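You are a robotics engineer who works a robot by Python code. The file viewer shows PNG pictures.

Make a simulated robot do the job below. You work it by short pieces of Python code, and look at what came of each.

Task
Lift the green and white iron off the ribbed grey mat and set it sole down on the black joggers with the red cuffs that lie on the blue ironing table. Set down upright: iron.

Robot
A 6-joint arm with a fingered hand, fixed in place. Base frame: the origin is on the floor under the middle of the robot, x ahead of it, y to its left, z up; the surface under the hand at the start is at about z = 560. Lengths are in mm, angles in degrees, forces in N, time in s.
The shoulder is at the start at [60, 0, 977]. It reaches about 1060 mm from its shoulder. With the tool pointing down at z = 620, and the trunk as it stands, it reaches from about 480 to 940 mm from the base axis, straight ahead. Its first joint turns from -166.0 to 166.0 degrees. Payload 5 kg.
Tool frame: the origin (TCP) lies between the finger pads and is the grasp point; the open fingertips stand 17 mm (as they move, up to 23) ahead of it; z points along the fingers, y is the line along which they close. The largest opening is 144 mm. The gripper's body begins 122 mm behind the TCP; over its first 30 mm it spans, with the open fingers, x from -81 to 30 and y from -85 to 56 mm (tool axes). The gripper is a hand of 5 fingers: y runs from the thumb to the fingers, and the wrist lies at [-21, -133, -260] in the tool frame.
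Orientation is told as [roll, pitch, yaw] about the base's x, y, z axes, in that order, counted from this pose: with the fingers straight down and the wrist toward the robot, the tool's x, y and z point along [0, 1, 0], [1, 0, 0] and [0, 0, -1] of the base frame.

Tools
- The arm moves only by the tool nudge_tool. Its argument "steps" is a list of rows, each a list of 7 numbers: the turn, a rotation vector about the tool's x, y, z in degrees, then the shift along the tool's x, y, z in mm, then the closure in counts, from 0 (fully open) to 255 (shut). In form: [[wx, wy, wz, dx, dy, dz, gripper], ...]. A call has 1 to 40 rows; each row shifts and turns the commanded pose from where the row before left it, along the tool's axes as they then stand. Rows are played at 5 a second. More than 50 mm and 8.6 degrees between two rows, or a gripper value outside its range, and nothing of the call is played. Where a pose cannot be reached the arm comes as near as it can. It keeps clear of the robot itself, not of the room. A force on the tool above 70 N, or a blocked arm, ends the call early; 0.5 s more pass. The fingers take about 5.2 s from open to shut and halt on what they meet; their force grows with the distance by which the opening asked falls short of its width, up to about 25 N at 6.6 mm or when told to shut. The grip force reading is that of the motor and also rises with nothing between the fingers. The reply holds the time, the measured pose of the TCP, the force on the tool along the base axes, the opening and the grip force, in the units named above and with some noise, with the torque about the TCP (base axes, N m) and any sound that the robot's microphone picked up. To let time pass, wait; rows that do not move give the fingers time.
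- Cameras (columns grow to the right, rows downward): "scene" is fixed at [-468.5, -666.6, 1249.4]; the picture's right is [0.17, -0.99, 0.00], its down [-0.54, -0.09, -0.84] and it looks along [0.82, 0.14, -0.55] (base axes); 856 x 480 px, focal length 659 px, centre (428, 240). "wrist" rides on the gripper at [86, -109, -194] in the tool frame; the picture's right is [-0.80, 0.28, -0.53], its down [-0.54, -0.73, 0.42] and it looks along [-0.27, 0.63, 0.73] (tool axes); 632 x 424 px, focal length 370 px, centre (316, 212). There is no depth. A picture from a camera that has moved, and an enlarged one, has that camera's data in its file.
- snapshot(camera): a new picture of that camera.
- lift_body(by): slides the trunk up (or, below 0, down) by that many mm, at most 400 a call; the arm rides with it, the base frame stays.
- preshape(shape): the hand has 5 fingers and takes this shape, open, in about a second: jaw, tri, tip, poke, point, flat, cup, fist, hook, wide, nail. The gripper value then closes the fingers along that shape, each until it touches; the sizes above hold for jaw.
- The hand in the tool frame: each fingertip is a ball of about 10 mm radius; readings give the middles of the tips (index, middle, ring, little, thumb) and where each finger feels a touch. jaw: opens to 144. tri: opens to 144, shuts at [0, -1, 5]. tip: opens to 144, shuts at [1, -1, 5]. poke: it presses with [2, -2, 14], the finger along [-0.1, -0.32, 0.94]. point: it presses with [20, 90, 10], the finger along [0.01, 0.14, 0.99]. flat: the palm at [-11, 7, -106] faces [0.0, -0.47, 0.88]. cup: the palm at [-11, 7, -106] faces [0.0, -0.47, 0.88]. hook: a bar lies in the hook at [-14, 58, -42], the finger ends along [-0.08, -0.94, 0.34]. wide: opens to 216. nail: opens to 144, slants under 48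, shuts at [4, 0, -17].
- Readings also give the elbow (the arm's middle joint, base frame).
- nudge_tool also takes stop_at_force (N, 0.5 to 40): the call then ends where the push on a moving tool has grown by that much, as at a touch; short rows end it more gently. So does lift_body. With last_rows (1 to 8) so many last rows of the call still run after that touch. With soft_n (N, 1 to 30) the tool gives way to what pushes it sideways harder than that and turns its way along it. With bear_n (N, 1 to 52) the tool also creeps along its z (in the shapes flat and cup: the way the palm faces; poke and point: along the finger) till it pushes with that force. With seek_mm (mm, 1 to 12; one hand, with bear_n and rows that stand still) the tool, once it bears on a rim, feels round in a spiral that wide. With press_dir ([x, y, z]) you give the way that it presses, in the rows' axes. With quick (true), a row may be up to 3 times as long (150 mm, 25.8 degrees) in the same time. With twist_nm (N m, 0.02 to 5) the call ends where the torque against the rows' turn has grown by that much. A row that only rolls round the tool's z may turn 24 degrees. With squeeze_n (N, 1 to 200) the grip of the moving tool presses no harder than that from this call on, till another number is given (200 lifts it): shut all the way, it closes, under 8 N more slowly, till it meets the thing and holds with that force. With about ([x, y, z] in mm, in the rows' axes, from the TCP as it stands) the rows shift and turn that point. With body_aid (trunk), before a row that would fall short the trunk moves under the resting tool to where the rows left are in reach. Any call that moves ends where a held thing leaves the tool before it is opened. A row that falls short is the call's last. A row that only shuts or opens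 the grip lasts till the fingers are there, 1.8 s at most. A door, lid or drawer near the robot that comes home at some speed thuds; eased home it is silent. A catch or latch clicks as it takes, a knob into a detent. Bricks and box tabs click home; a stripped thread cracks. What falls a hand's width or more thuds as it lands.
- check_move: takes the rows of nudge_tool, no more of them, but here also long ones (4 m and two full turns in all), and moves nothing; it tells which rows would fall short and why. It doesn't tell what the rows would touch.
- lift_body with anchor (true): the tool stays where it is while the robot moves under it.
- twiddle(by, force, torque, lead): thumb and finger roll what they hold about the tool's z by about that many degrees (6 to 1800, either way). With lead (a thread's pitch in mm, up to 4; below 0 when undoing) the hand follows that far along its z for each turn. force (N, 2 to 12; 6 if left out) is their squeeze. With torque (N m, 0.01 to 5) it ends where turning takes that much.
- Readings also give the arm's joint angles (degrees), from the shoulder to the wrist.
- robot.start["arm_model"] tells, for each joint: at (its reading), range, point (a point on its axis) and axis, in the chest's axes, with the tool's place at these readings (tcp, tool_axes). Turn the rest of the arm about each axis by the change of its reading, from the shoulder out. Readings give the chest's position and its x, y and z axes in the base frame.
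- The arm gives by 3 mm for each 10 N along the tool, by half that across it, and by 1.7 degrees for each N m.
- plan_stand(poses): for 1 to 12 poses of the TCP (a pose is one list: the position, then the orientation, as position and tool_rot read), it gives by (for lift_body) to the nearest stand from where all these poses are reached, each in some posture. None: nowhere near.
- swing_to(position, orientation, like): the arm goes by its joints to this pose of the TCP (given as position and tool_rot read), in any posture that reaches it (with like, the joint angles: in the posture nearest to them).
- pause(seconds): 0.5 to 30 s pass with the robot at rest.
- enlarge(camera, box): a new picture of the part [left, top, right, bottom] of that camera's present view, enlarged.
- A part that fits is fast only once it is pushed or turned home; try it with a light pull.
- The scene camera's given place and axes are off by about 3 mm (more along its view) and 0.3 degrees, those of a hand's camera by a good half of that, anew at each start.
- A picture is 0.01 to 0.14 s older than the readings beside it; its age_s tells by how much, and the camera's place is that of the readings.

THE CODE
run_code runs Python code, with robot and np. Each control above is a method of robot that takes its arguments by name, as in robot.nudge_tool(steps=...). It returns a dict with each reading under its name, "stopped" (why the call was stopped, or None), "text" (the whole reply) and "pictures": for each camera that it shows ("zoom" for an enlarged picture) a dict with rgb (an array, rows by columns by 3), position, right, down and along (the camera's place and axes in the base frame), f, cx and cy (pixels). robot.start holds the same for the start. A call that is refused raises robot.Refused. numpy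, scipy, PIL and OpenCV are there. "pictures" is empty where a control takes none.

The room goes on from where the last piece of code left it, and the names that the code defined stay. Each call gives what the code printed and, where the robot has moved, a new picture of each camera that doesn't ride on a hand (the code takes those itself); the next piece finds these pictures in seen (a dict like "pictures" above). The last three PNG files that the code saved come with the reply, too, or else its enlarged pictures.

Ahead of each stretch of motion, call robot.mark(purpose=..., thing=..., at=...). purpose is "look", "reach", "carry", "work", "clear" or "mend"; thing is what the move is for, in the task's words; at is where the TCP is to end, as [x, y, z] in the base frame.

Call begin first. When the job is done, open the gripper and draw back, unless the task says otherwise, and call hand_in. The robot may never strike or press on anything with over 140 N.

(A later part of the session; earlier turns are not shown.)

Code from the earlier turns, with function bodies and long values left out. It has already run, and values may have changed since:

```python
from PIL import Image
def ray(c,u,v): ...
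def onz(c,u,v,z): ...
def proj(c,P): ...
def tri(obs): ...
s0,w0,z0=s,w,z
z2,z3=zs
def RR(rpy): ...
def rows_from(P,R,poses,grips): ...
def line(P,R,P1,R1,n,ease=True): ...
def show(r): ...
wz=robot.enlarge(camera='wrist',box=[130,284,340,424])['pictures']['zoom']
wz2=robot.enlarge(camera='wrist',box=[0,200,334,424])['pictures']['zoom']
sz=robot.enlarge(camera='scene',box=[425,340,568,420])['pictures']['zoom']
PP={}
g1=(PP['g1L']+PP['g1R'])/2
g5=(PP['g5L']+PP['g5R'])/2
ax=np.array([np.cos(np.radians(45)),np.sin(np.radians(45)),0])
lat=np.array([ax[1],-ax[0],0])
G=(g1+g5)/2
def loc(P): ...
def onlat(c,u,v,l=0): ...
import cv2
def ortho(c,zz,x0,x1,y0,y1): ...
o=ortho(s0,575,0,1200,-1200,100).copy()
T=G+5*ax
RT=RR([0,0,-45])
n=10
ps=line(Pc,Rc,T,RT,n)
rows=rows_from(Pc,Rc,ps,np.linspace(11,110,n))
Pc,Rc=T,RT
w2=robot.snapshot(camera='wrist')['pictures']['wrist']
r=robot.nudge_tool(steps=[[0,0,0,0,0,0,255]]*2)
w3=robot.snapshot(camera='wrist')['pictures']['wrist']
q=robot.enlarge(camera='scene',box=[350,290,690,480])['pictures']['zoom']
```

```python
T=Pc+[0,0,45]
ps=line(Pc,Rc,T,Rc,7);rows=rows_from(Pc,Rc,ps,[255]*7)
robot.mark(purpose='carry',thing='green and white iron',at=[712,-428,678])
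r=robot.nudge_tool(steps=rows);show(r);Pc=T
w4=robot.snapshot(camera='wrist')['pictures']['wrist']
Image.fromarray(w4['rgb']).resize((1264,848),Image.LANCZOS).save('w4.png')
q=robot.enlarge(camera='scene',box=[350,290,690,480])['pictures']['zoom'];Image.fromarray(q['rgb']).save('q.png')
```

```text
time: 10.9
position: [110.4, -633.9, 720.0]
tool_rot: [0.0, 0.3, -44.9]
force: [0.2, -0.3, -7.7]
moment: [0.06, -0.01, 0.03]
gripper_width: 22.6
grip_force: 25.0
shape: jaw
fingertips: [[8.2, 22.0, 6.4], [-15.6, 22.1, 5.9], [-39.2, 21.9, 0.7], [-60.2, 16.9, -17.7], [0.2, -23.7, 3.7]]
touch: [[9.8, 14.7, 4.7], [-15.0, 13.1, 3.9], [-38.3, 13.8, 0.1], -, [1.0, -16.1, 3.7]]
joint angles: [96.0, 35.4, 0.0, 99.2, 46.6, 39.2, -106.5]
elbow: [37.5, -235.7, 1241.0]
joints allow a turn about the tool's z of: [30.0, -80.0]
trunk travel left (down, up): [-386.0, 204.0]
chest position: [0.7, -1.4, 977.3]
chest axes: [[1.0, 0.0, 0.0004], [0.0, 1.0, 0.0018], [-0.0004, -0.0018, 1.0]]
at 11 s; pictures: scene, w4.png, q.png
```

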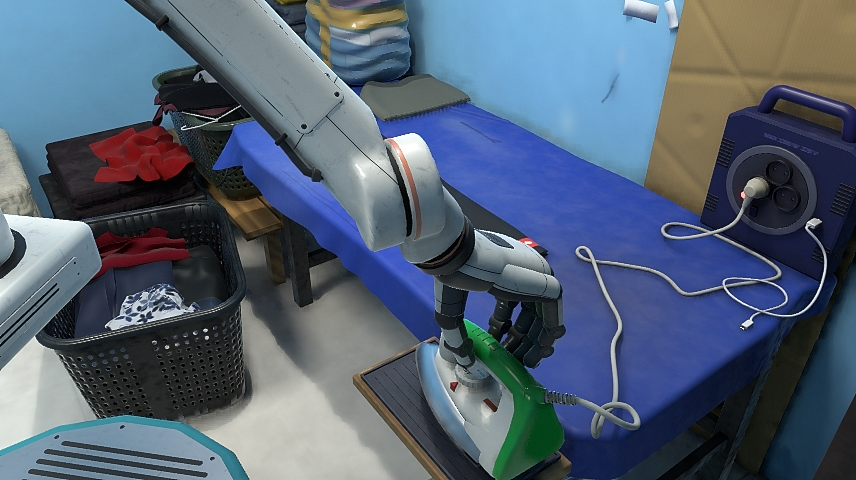

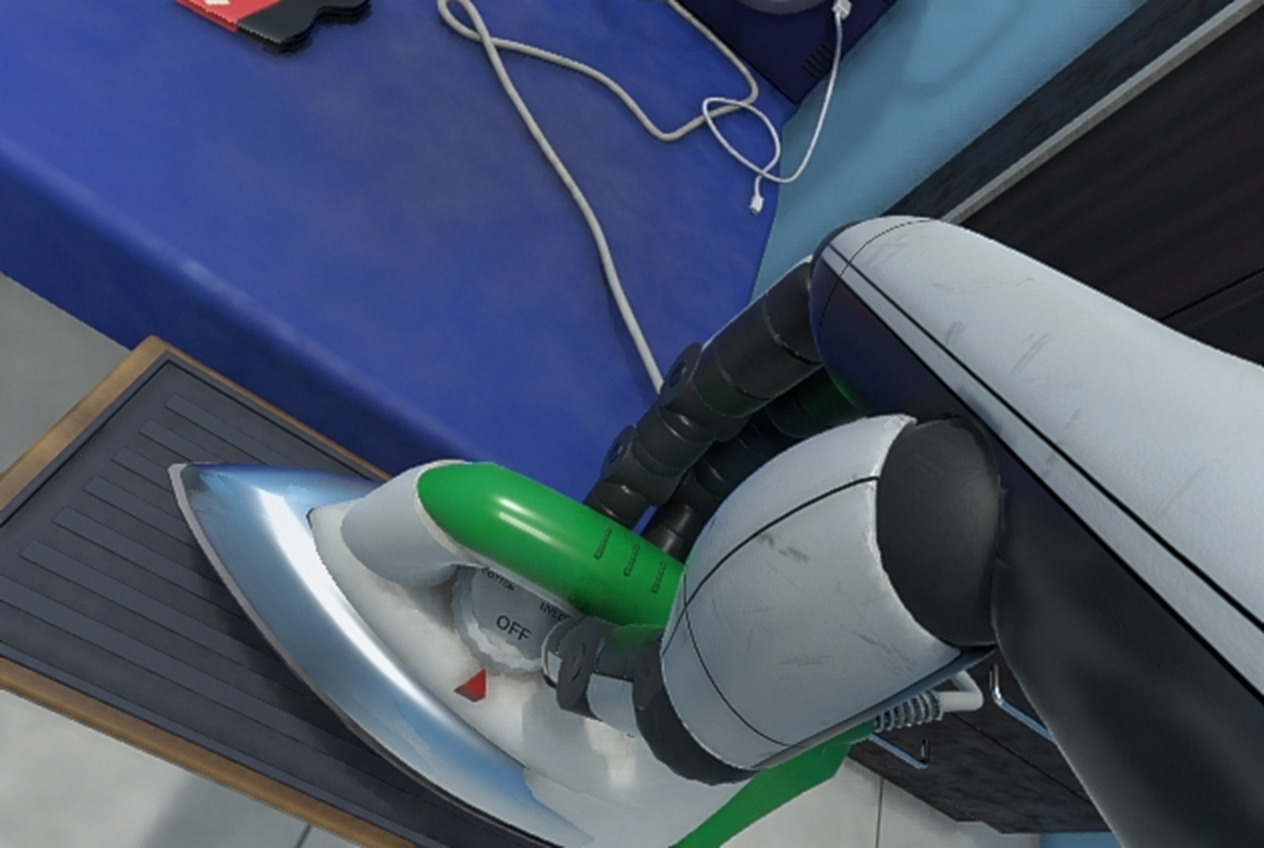

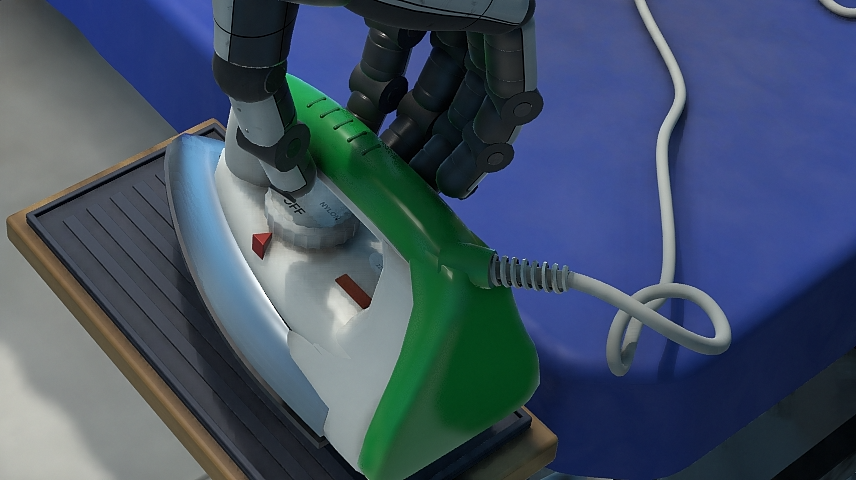

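```python
T=np.array([721,-429,700.]);RT=RR([0,0,-40]);n=25
ps=line(Pc,Rc,T,RT,n)
ps=[(p+[0,0,45*np.sin(np.pi*(i+1)/n)],r_) for i,(p,r_) in enumerate(ps)]
rows=rows_from(Pc,Rc,ps,[255]*n)
c=robot.check_move(steps=rows+[[0,0,0,0,0,30,255]])['text'];print(c)
if c.startswith('every row'):
    robot.mark(purpose='carry',thing='green and white iron',at=[721,-429,678])
    r=robot.nudge_tool(steps=rows);show(r);Pc,Rc=T,RT
    w5=robot.snapshot(camera='wrist')['pictures']['wrist']
    Image.fromarray(w5['rgb']).resize((1264,848),Image.LANCZOS).save('w5.png')
    q=robot.enlarge(camera='scene',box=[280,90,640,292])['pictures']['zoom'];Image.fromarray(q['rgb']).save('q.png')
```

```text
every row is in reach
fingertips at the last pose, as now bent (base frame): [[744.0, -436.0, 664.0], [729.0, -454.0, 664.0], [713.0, -472.0, 670.0], [696.0, -486.0, 688.0], [704.0, -412.0, 666.0]]
time: 16.9
position: [721.6, -429.3, 699.6]
tool_rot: [0.0, -0.3, -40.1]
force: [-0.2, 1.1, -8.2]
moment: [0.03, 0.04, -0.08]
gripper_width: 22.1
grip_force: 24.6
shape: jaw
fingertips: [[8.2, 22.0, 6.4], [-16.2, 21.4, 6.0], [-38.6, 21.1, 0.4], [-60.2, 16.9, -17.7], [0.0, -24.5, 3.6]]
touch: [[7.9, 14.2, 4.6], [-16.1, 13.8, 5.0], [-38.0, 13.4, 0.0], -, [0.2, -16.5, 2.9]]
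joint angles: [33.4, 50.3, 0.0, 76.1, -18.8, 19.5, 13.8]
elbow: [307.9, -160.9, 1172.4]
joints allow a turn about the tool's z of: [0.0, 0.0]
trunk travel left (down, up): [-386.0, 204.0]
chest position: [2.0, -1.5, 977.2]
chest axes: [[1.0, 0.0, -0.0018], [0.0, 1.0, 0.0011], [0.0018, -0.0011, 1.0]]
at 17 s; pictures: scene, w5.png, q.png
```

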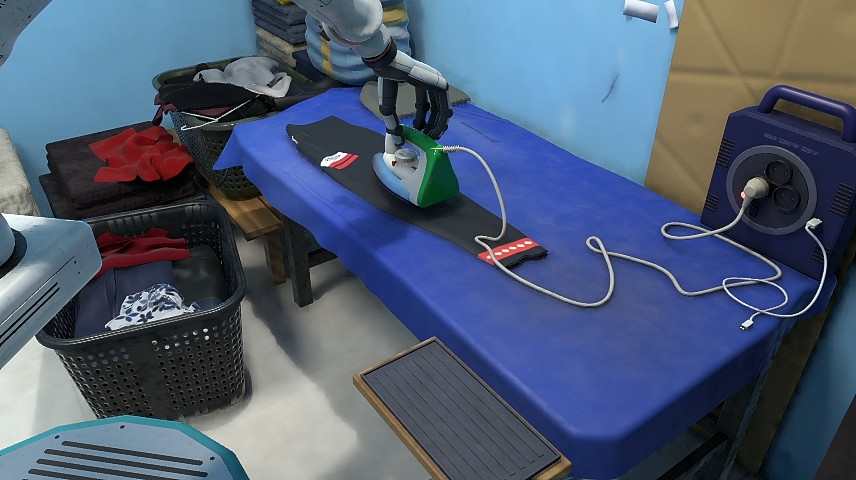

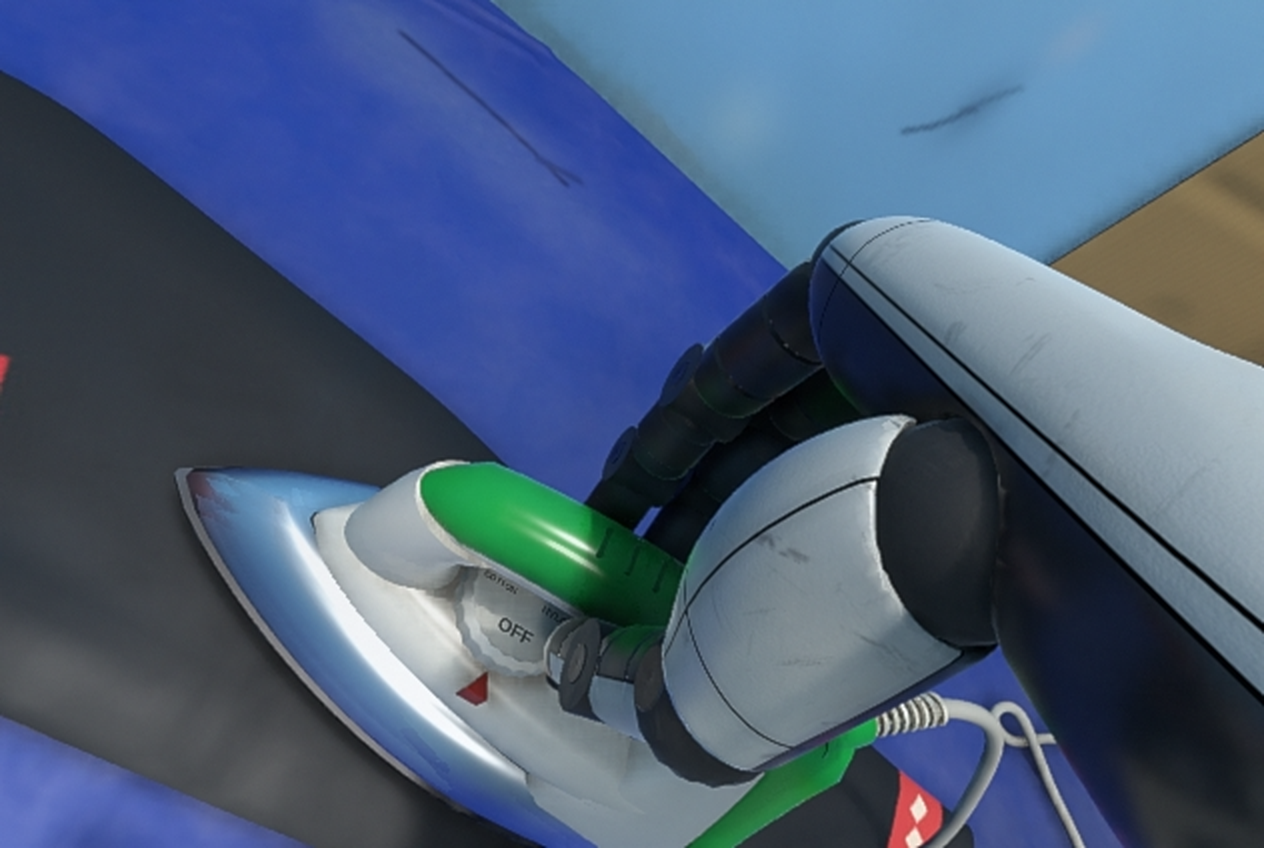

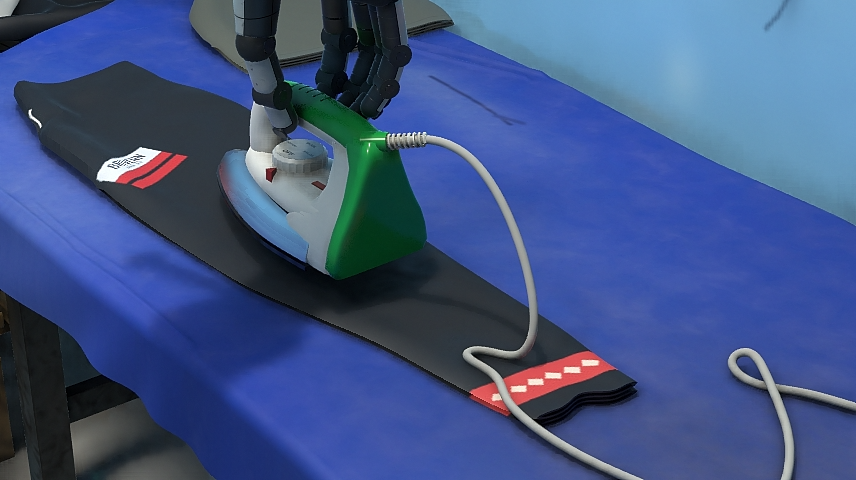

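```python
rows=[[0,0,0,0,0,4,255]]*4+[[0,0,0,0,0,2,255]]*13
r=robot.nudge_tool(steps=rows,stop_at_force=7);show(r)
w6=robot.snapshot(camera='wrist')['pictures']['wrist']
Image.fromarray(w6['rgb']).resize((1264,848),Image.LANCZOS).save('w6.png')
q=robot.enlarge(camera='scene',box=[320,110,540,234])['pictures']['zoom'];Image.fromarray(q['rgb']).save('q.png')
```

```text
time: 19.6
position: [721.2, -429.8, 677.4]
tool_rot: [0.1, -0.3, -40.1]
force: [1.0, -0.5, -3.5]
moment: [-0.06, 0.0, -0.04]
gripper_width: 22.6
grip_force: 25.3
shape: jaw
fingertips: [[8.7, 20.8, 6.4], [-16.2, 21.4, 6.0], [-39.1, 21.6, 0.4], [-60.2, 16.9, -17.7], [-0.3, -25.0, 4.4]]
touch: [[8.5, 15.0, 3.8], [-15.9, 14.0, 3.6], [-39.2, 14.5, -0.3], -, [-1.0, -16.5, 2.7]]
joint angles: [33.4, 52.3, 0.0, 76.0, -19.7, 17.3, 15.8]
elbow: [315.4, -167.7, 1163.0]
joints allow a turn about the tool's z of: [0.0, 0.0]
trunk travel left (down, up): [-386.0, 204.0]
chest position: [1.8, -1.3, 977.2]
chest axes: [[1.0, 0.0001, -0.0017], [0.0, 1.0, 0.001], [0.0017, -0.001, 1.0]]
stopped in row 11: the force on the tool changed by as much as was asked; the commanded pose now lies on the row's line, as far along as the tool got
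at 20 s; pictures: scene, w6.png, q.png
```

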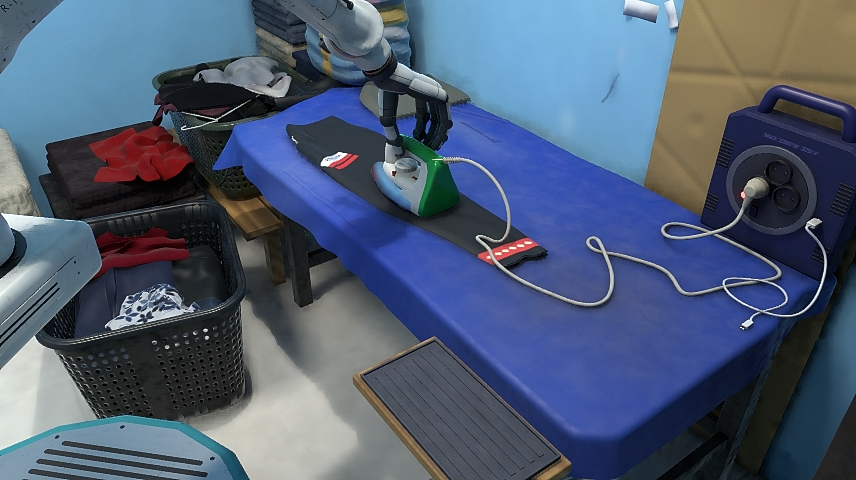

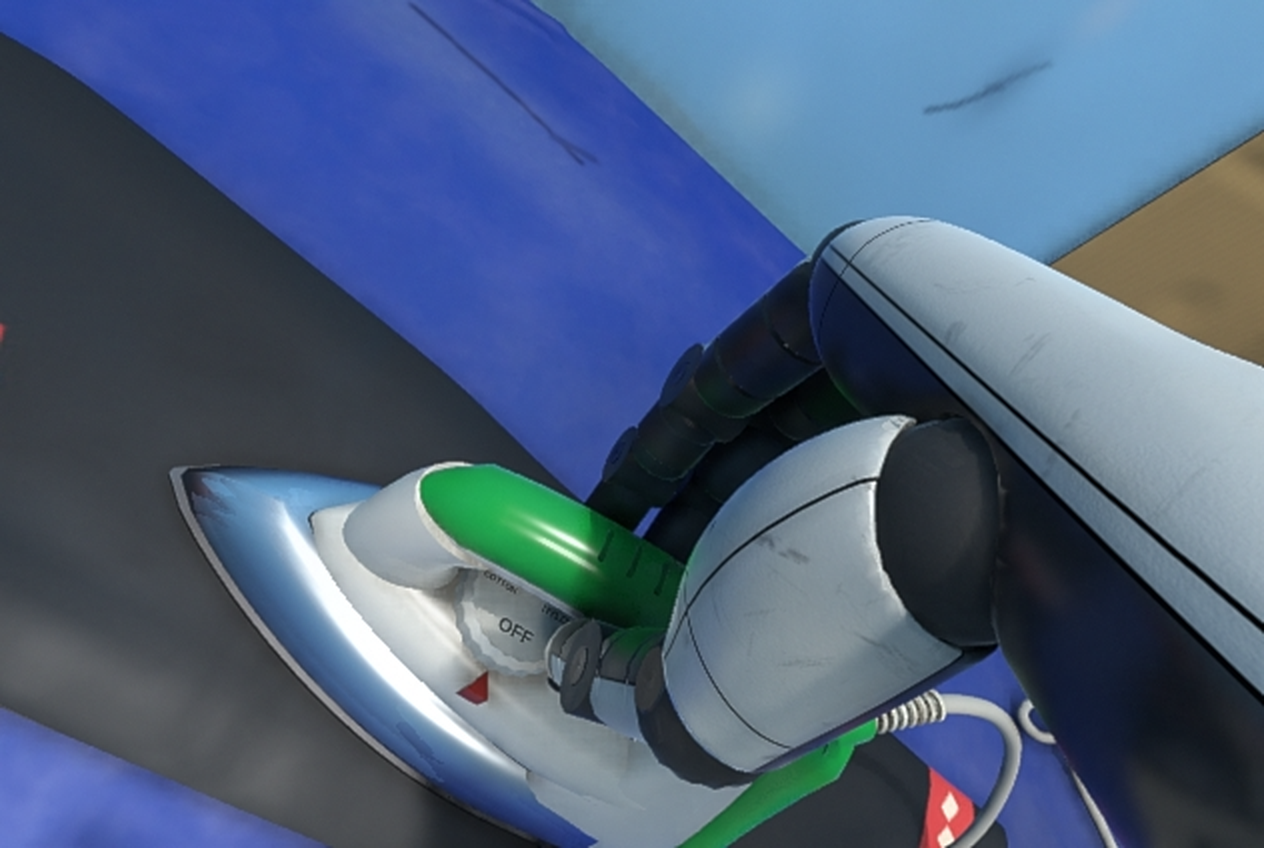

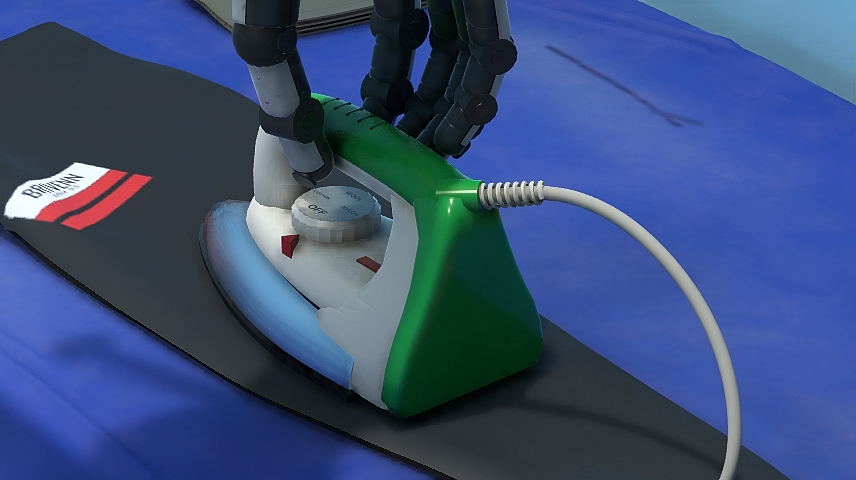

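```python
Pc=np.array(r['position']);T=Pc+[0,0,150];n=10
rows=[[0,0,0,0,0,0,140]]+rows_from(Pc,Rc,line(Pc,Rc,T,Rc,n),np.linspace(120,0,n))
c=robot.check_move(steps=rows)['text'];print(c)
if c.startswith('every row'):
    robot.mark(purpose='clear',thing='green and white iron',at=T.tolist())
    r=robot.nudge_tool(steps=rows);show(r);Pc=T
    w7=robot.snapshot(camera='wrist')['pictures']['wrist']
    Image.fromarray(w7['rgb']).resize((1264,848),Image.LANCZOS).save('w7.png')
    q=robot.enlarge(camera='scene',box=[320,110,540,234])['pictures']['zoom'];Image.fromarray(q['rgb']).save('q.png')
```

```text
every row is in reach
fingertips at the last pose, as now bent (base frame): [[743.0, -436.0, 820.0], [728.0, -454.0, 820.0], [714.0, -472.0, 826.0], [696.0, -486.0, 844.0], [703.0, -412.0, 822.0]]
time: 23.5
position: [720.8, -428.1, 826.6]
tool_rot: [-0.3, 0.1, -40.1]
force: [0.5, 0.3, 0.0]
moment: [0.02, 0.01, -0.04]
gripper_width: 136.7
grip_force: 0.1
shape: jaw
fingertips: [[8.9, 76.9, 6.7], [-15.7, 82.4, 5.0], [-38.9, 82.2, 0.6], [-60.3, 75.7, -24.4], [-0.2, -82.8, 3.6]]
joint angles: [33.3, 40.7, 0.0, 73.3, -17.5, 34.2, 4.1]
elbow: [278.0, -144.7, 1218.6]
joints allow a turn about the tool's z of: [70.0, -70.0]
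trunk travel left (down, up): [-386.0, 204.0]
chest position: [1.5, -1.2, 977.2]
chest axes: [[1.0, 0.0, -0.0014], [0.0, 1.0, 0.0008], [0.0014, -0.0008, 1.0]]
at 24 s; pictures: scene, w7.png, q.png
```

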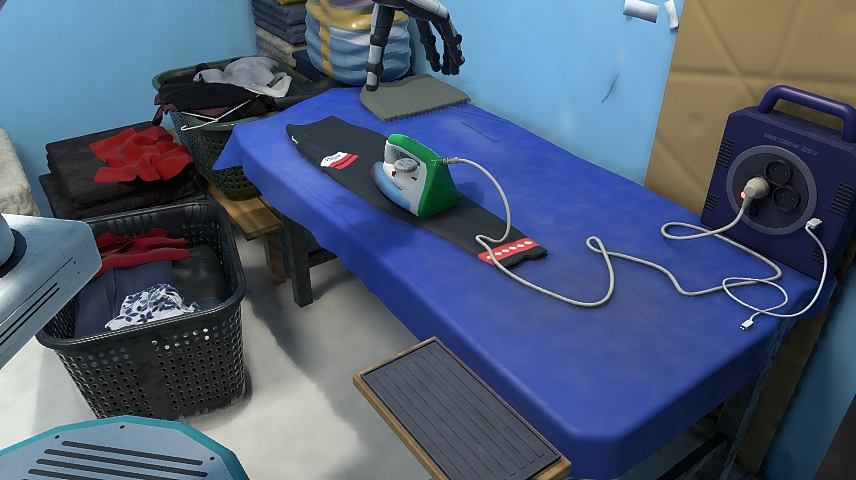

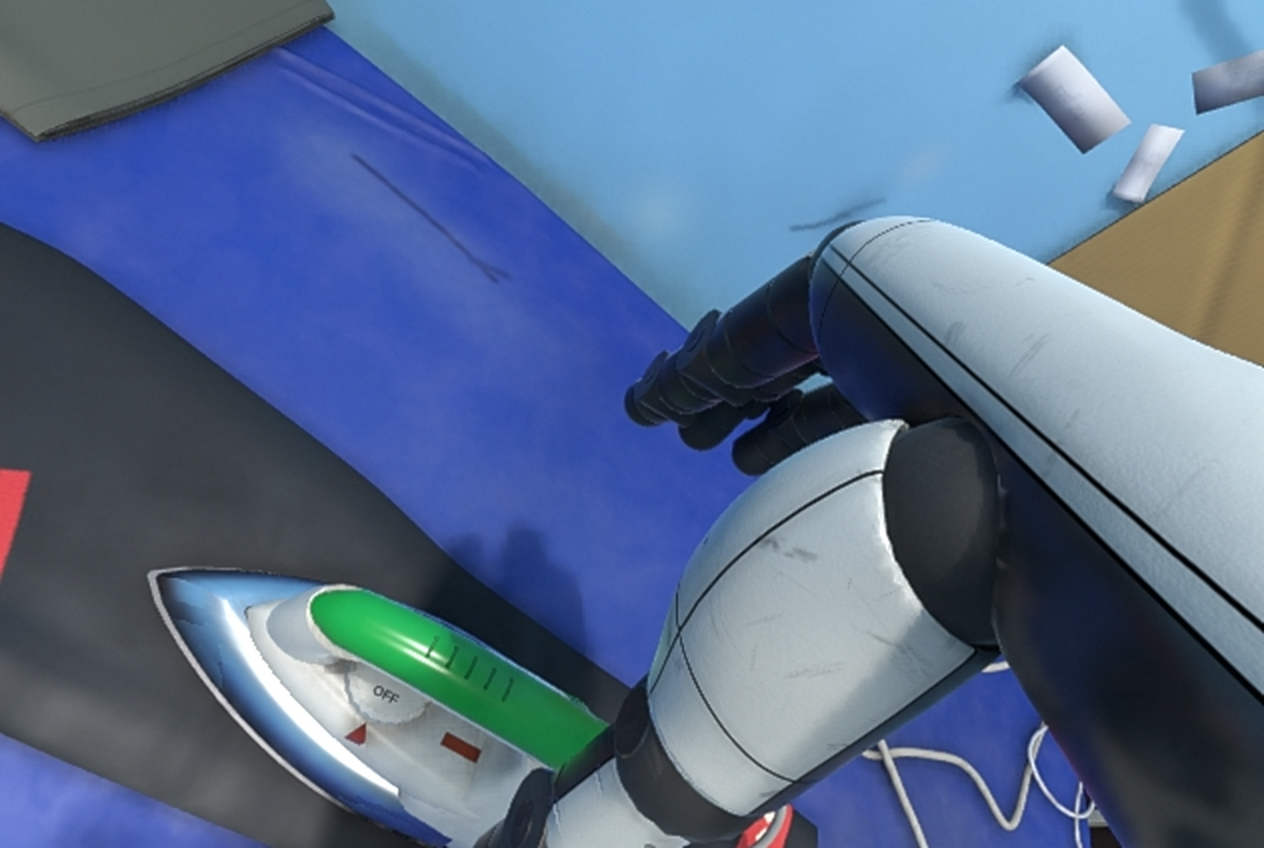

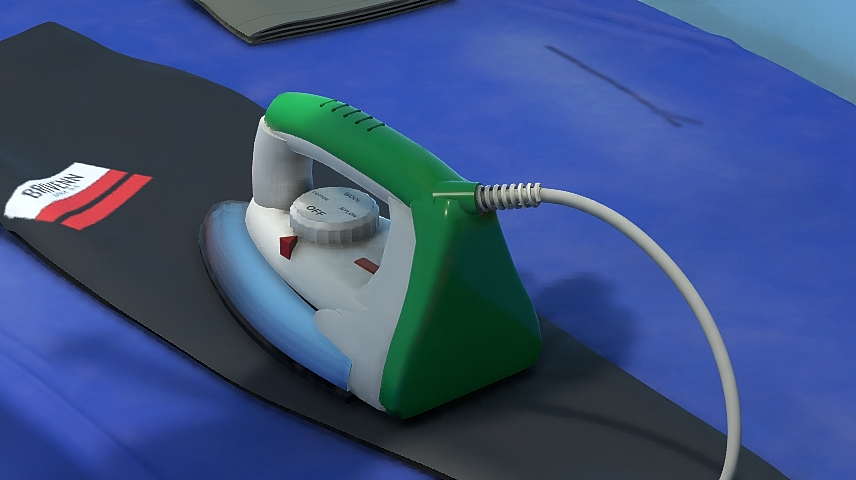

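Request:
hand_in()

```text
Handed in.
```

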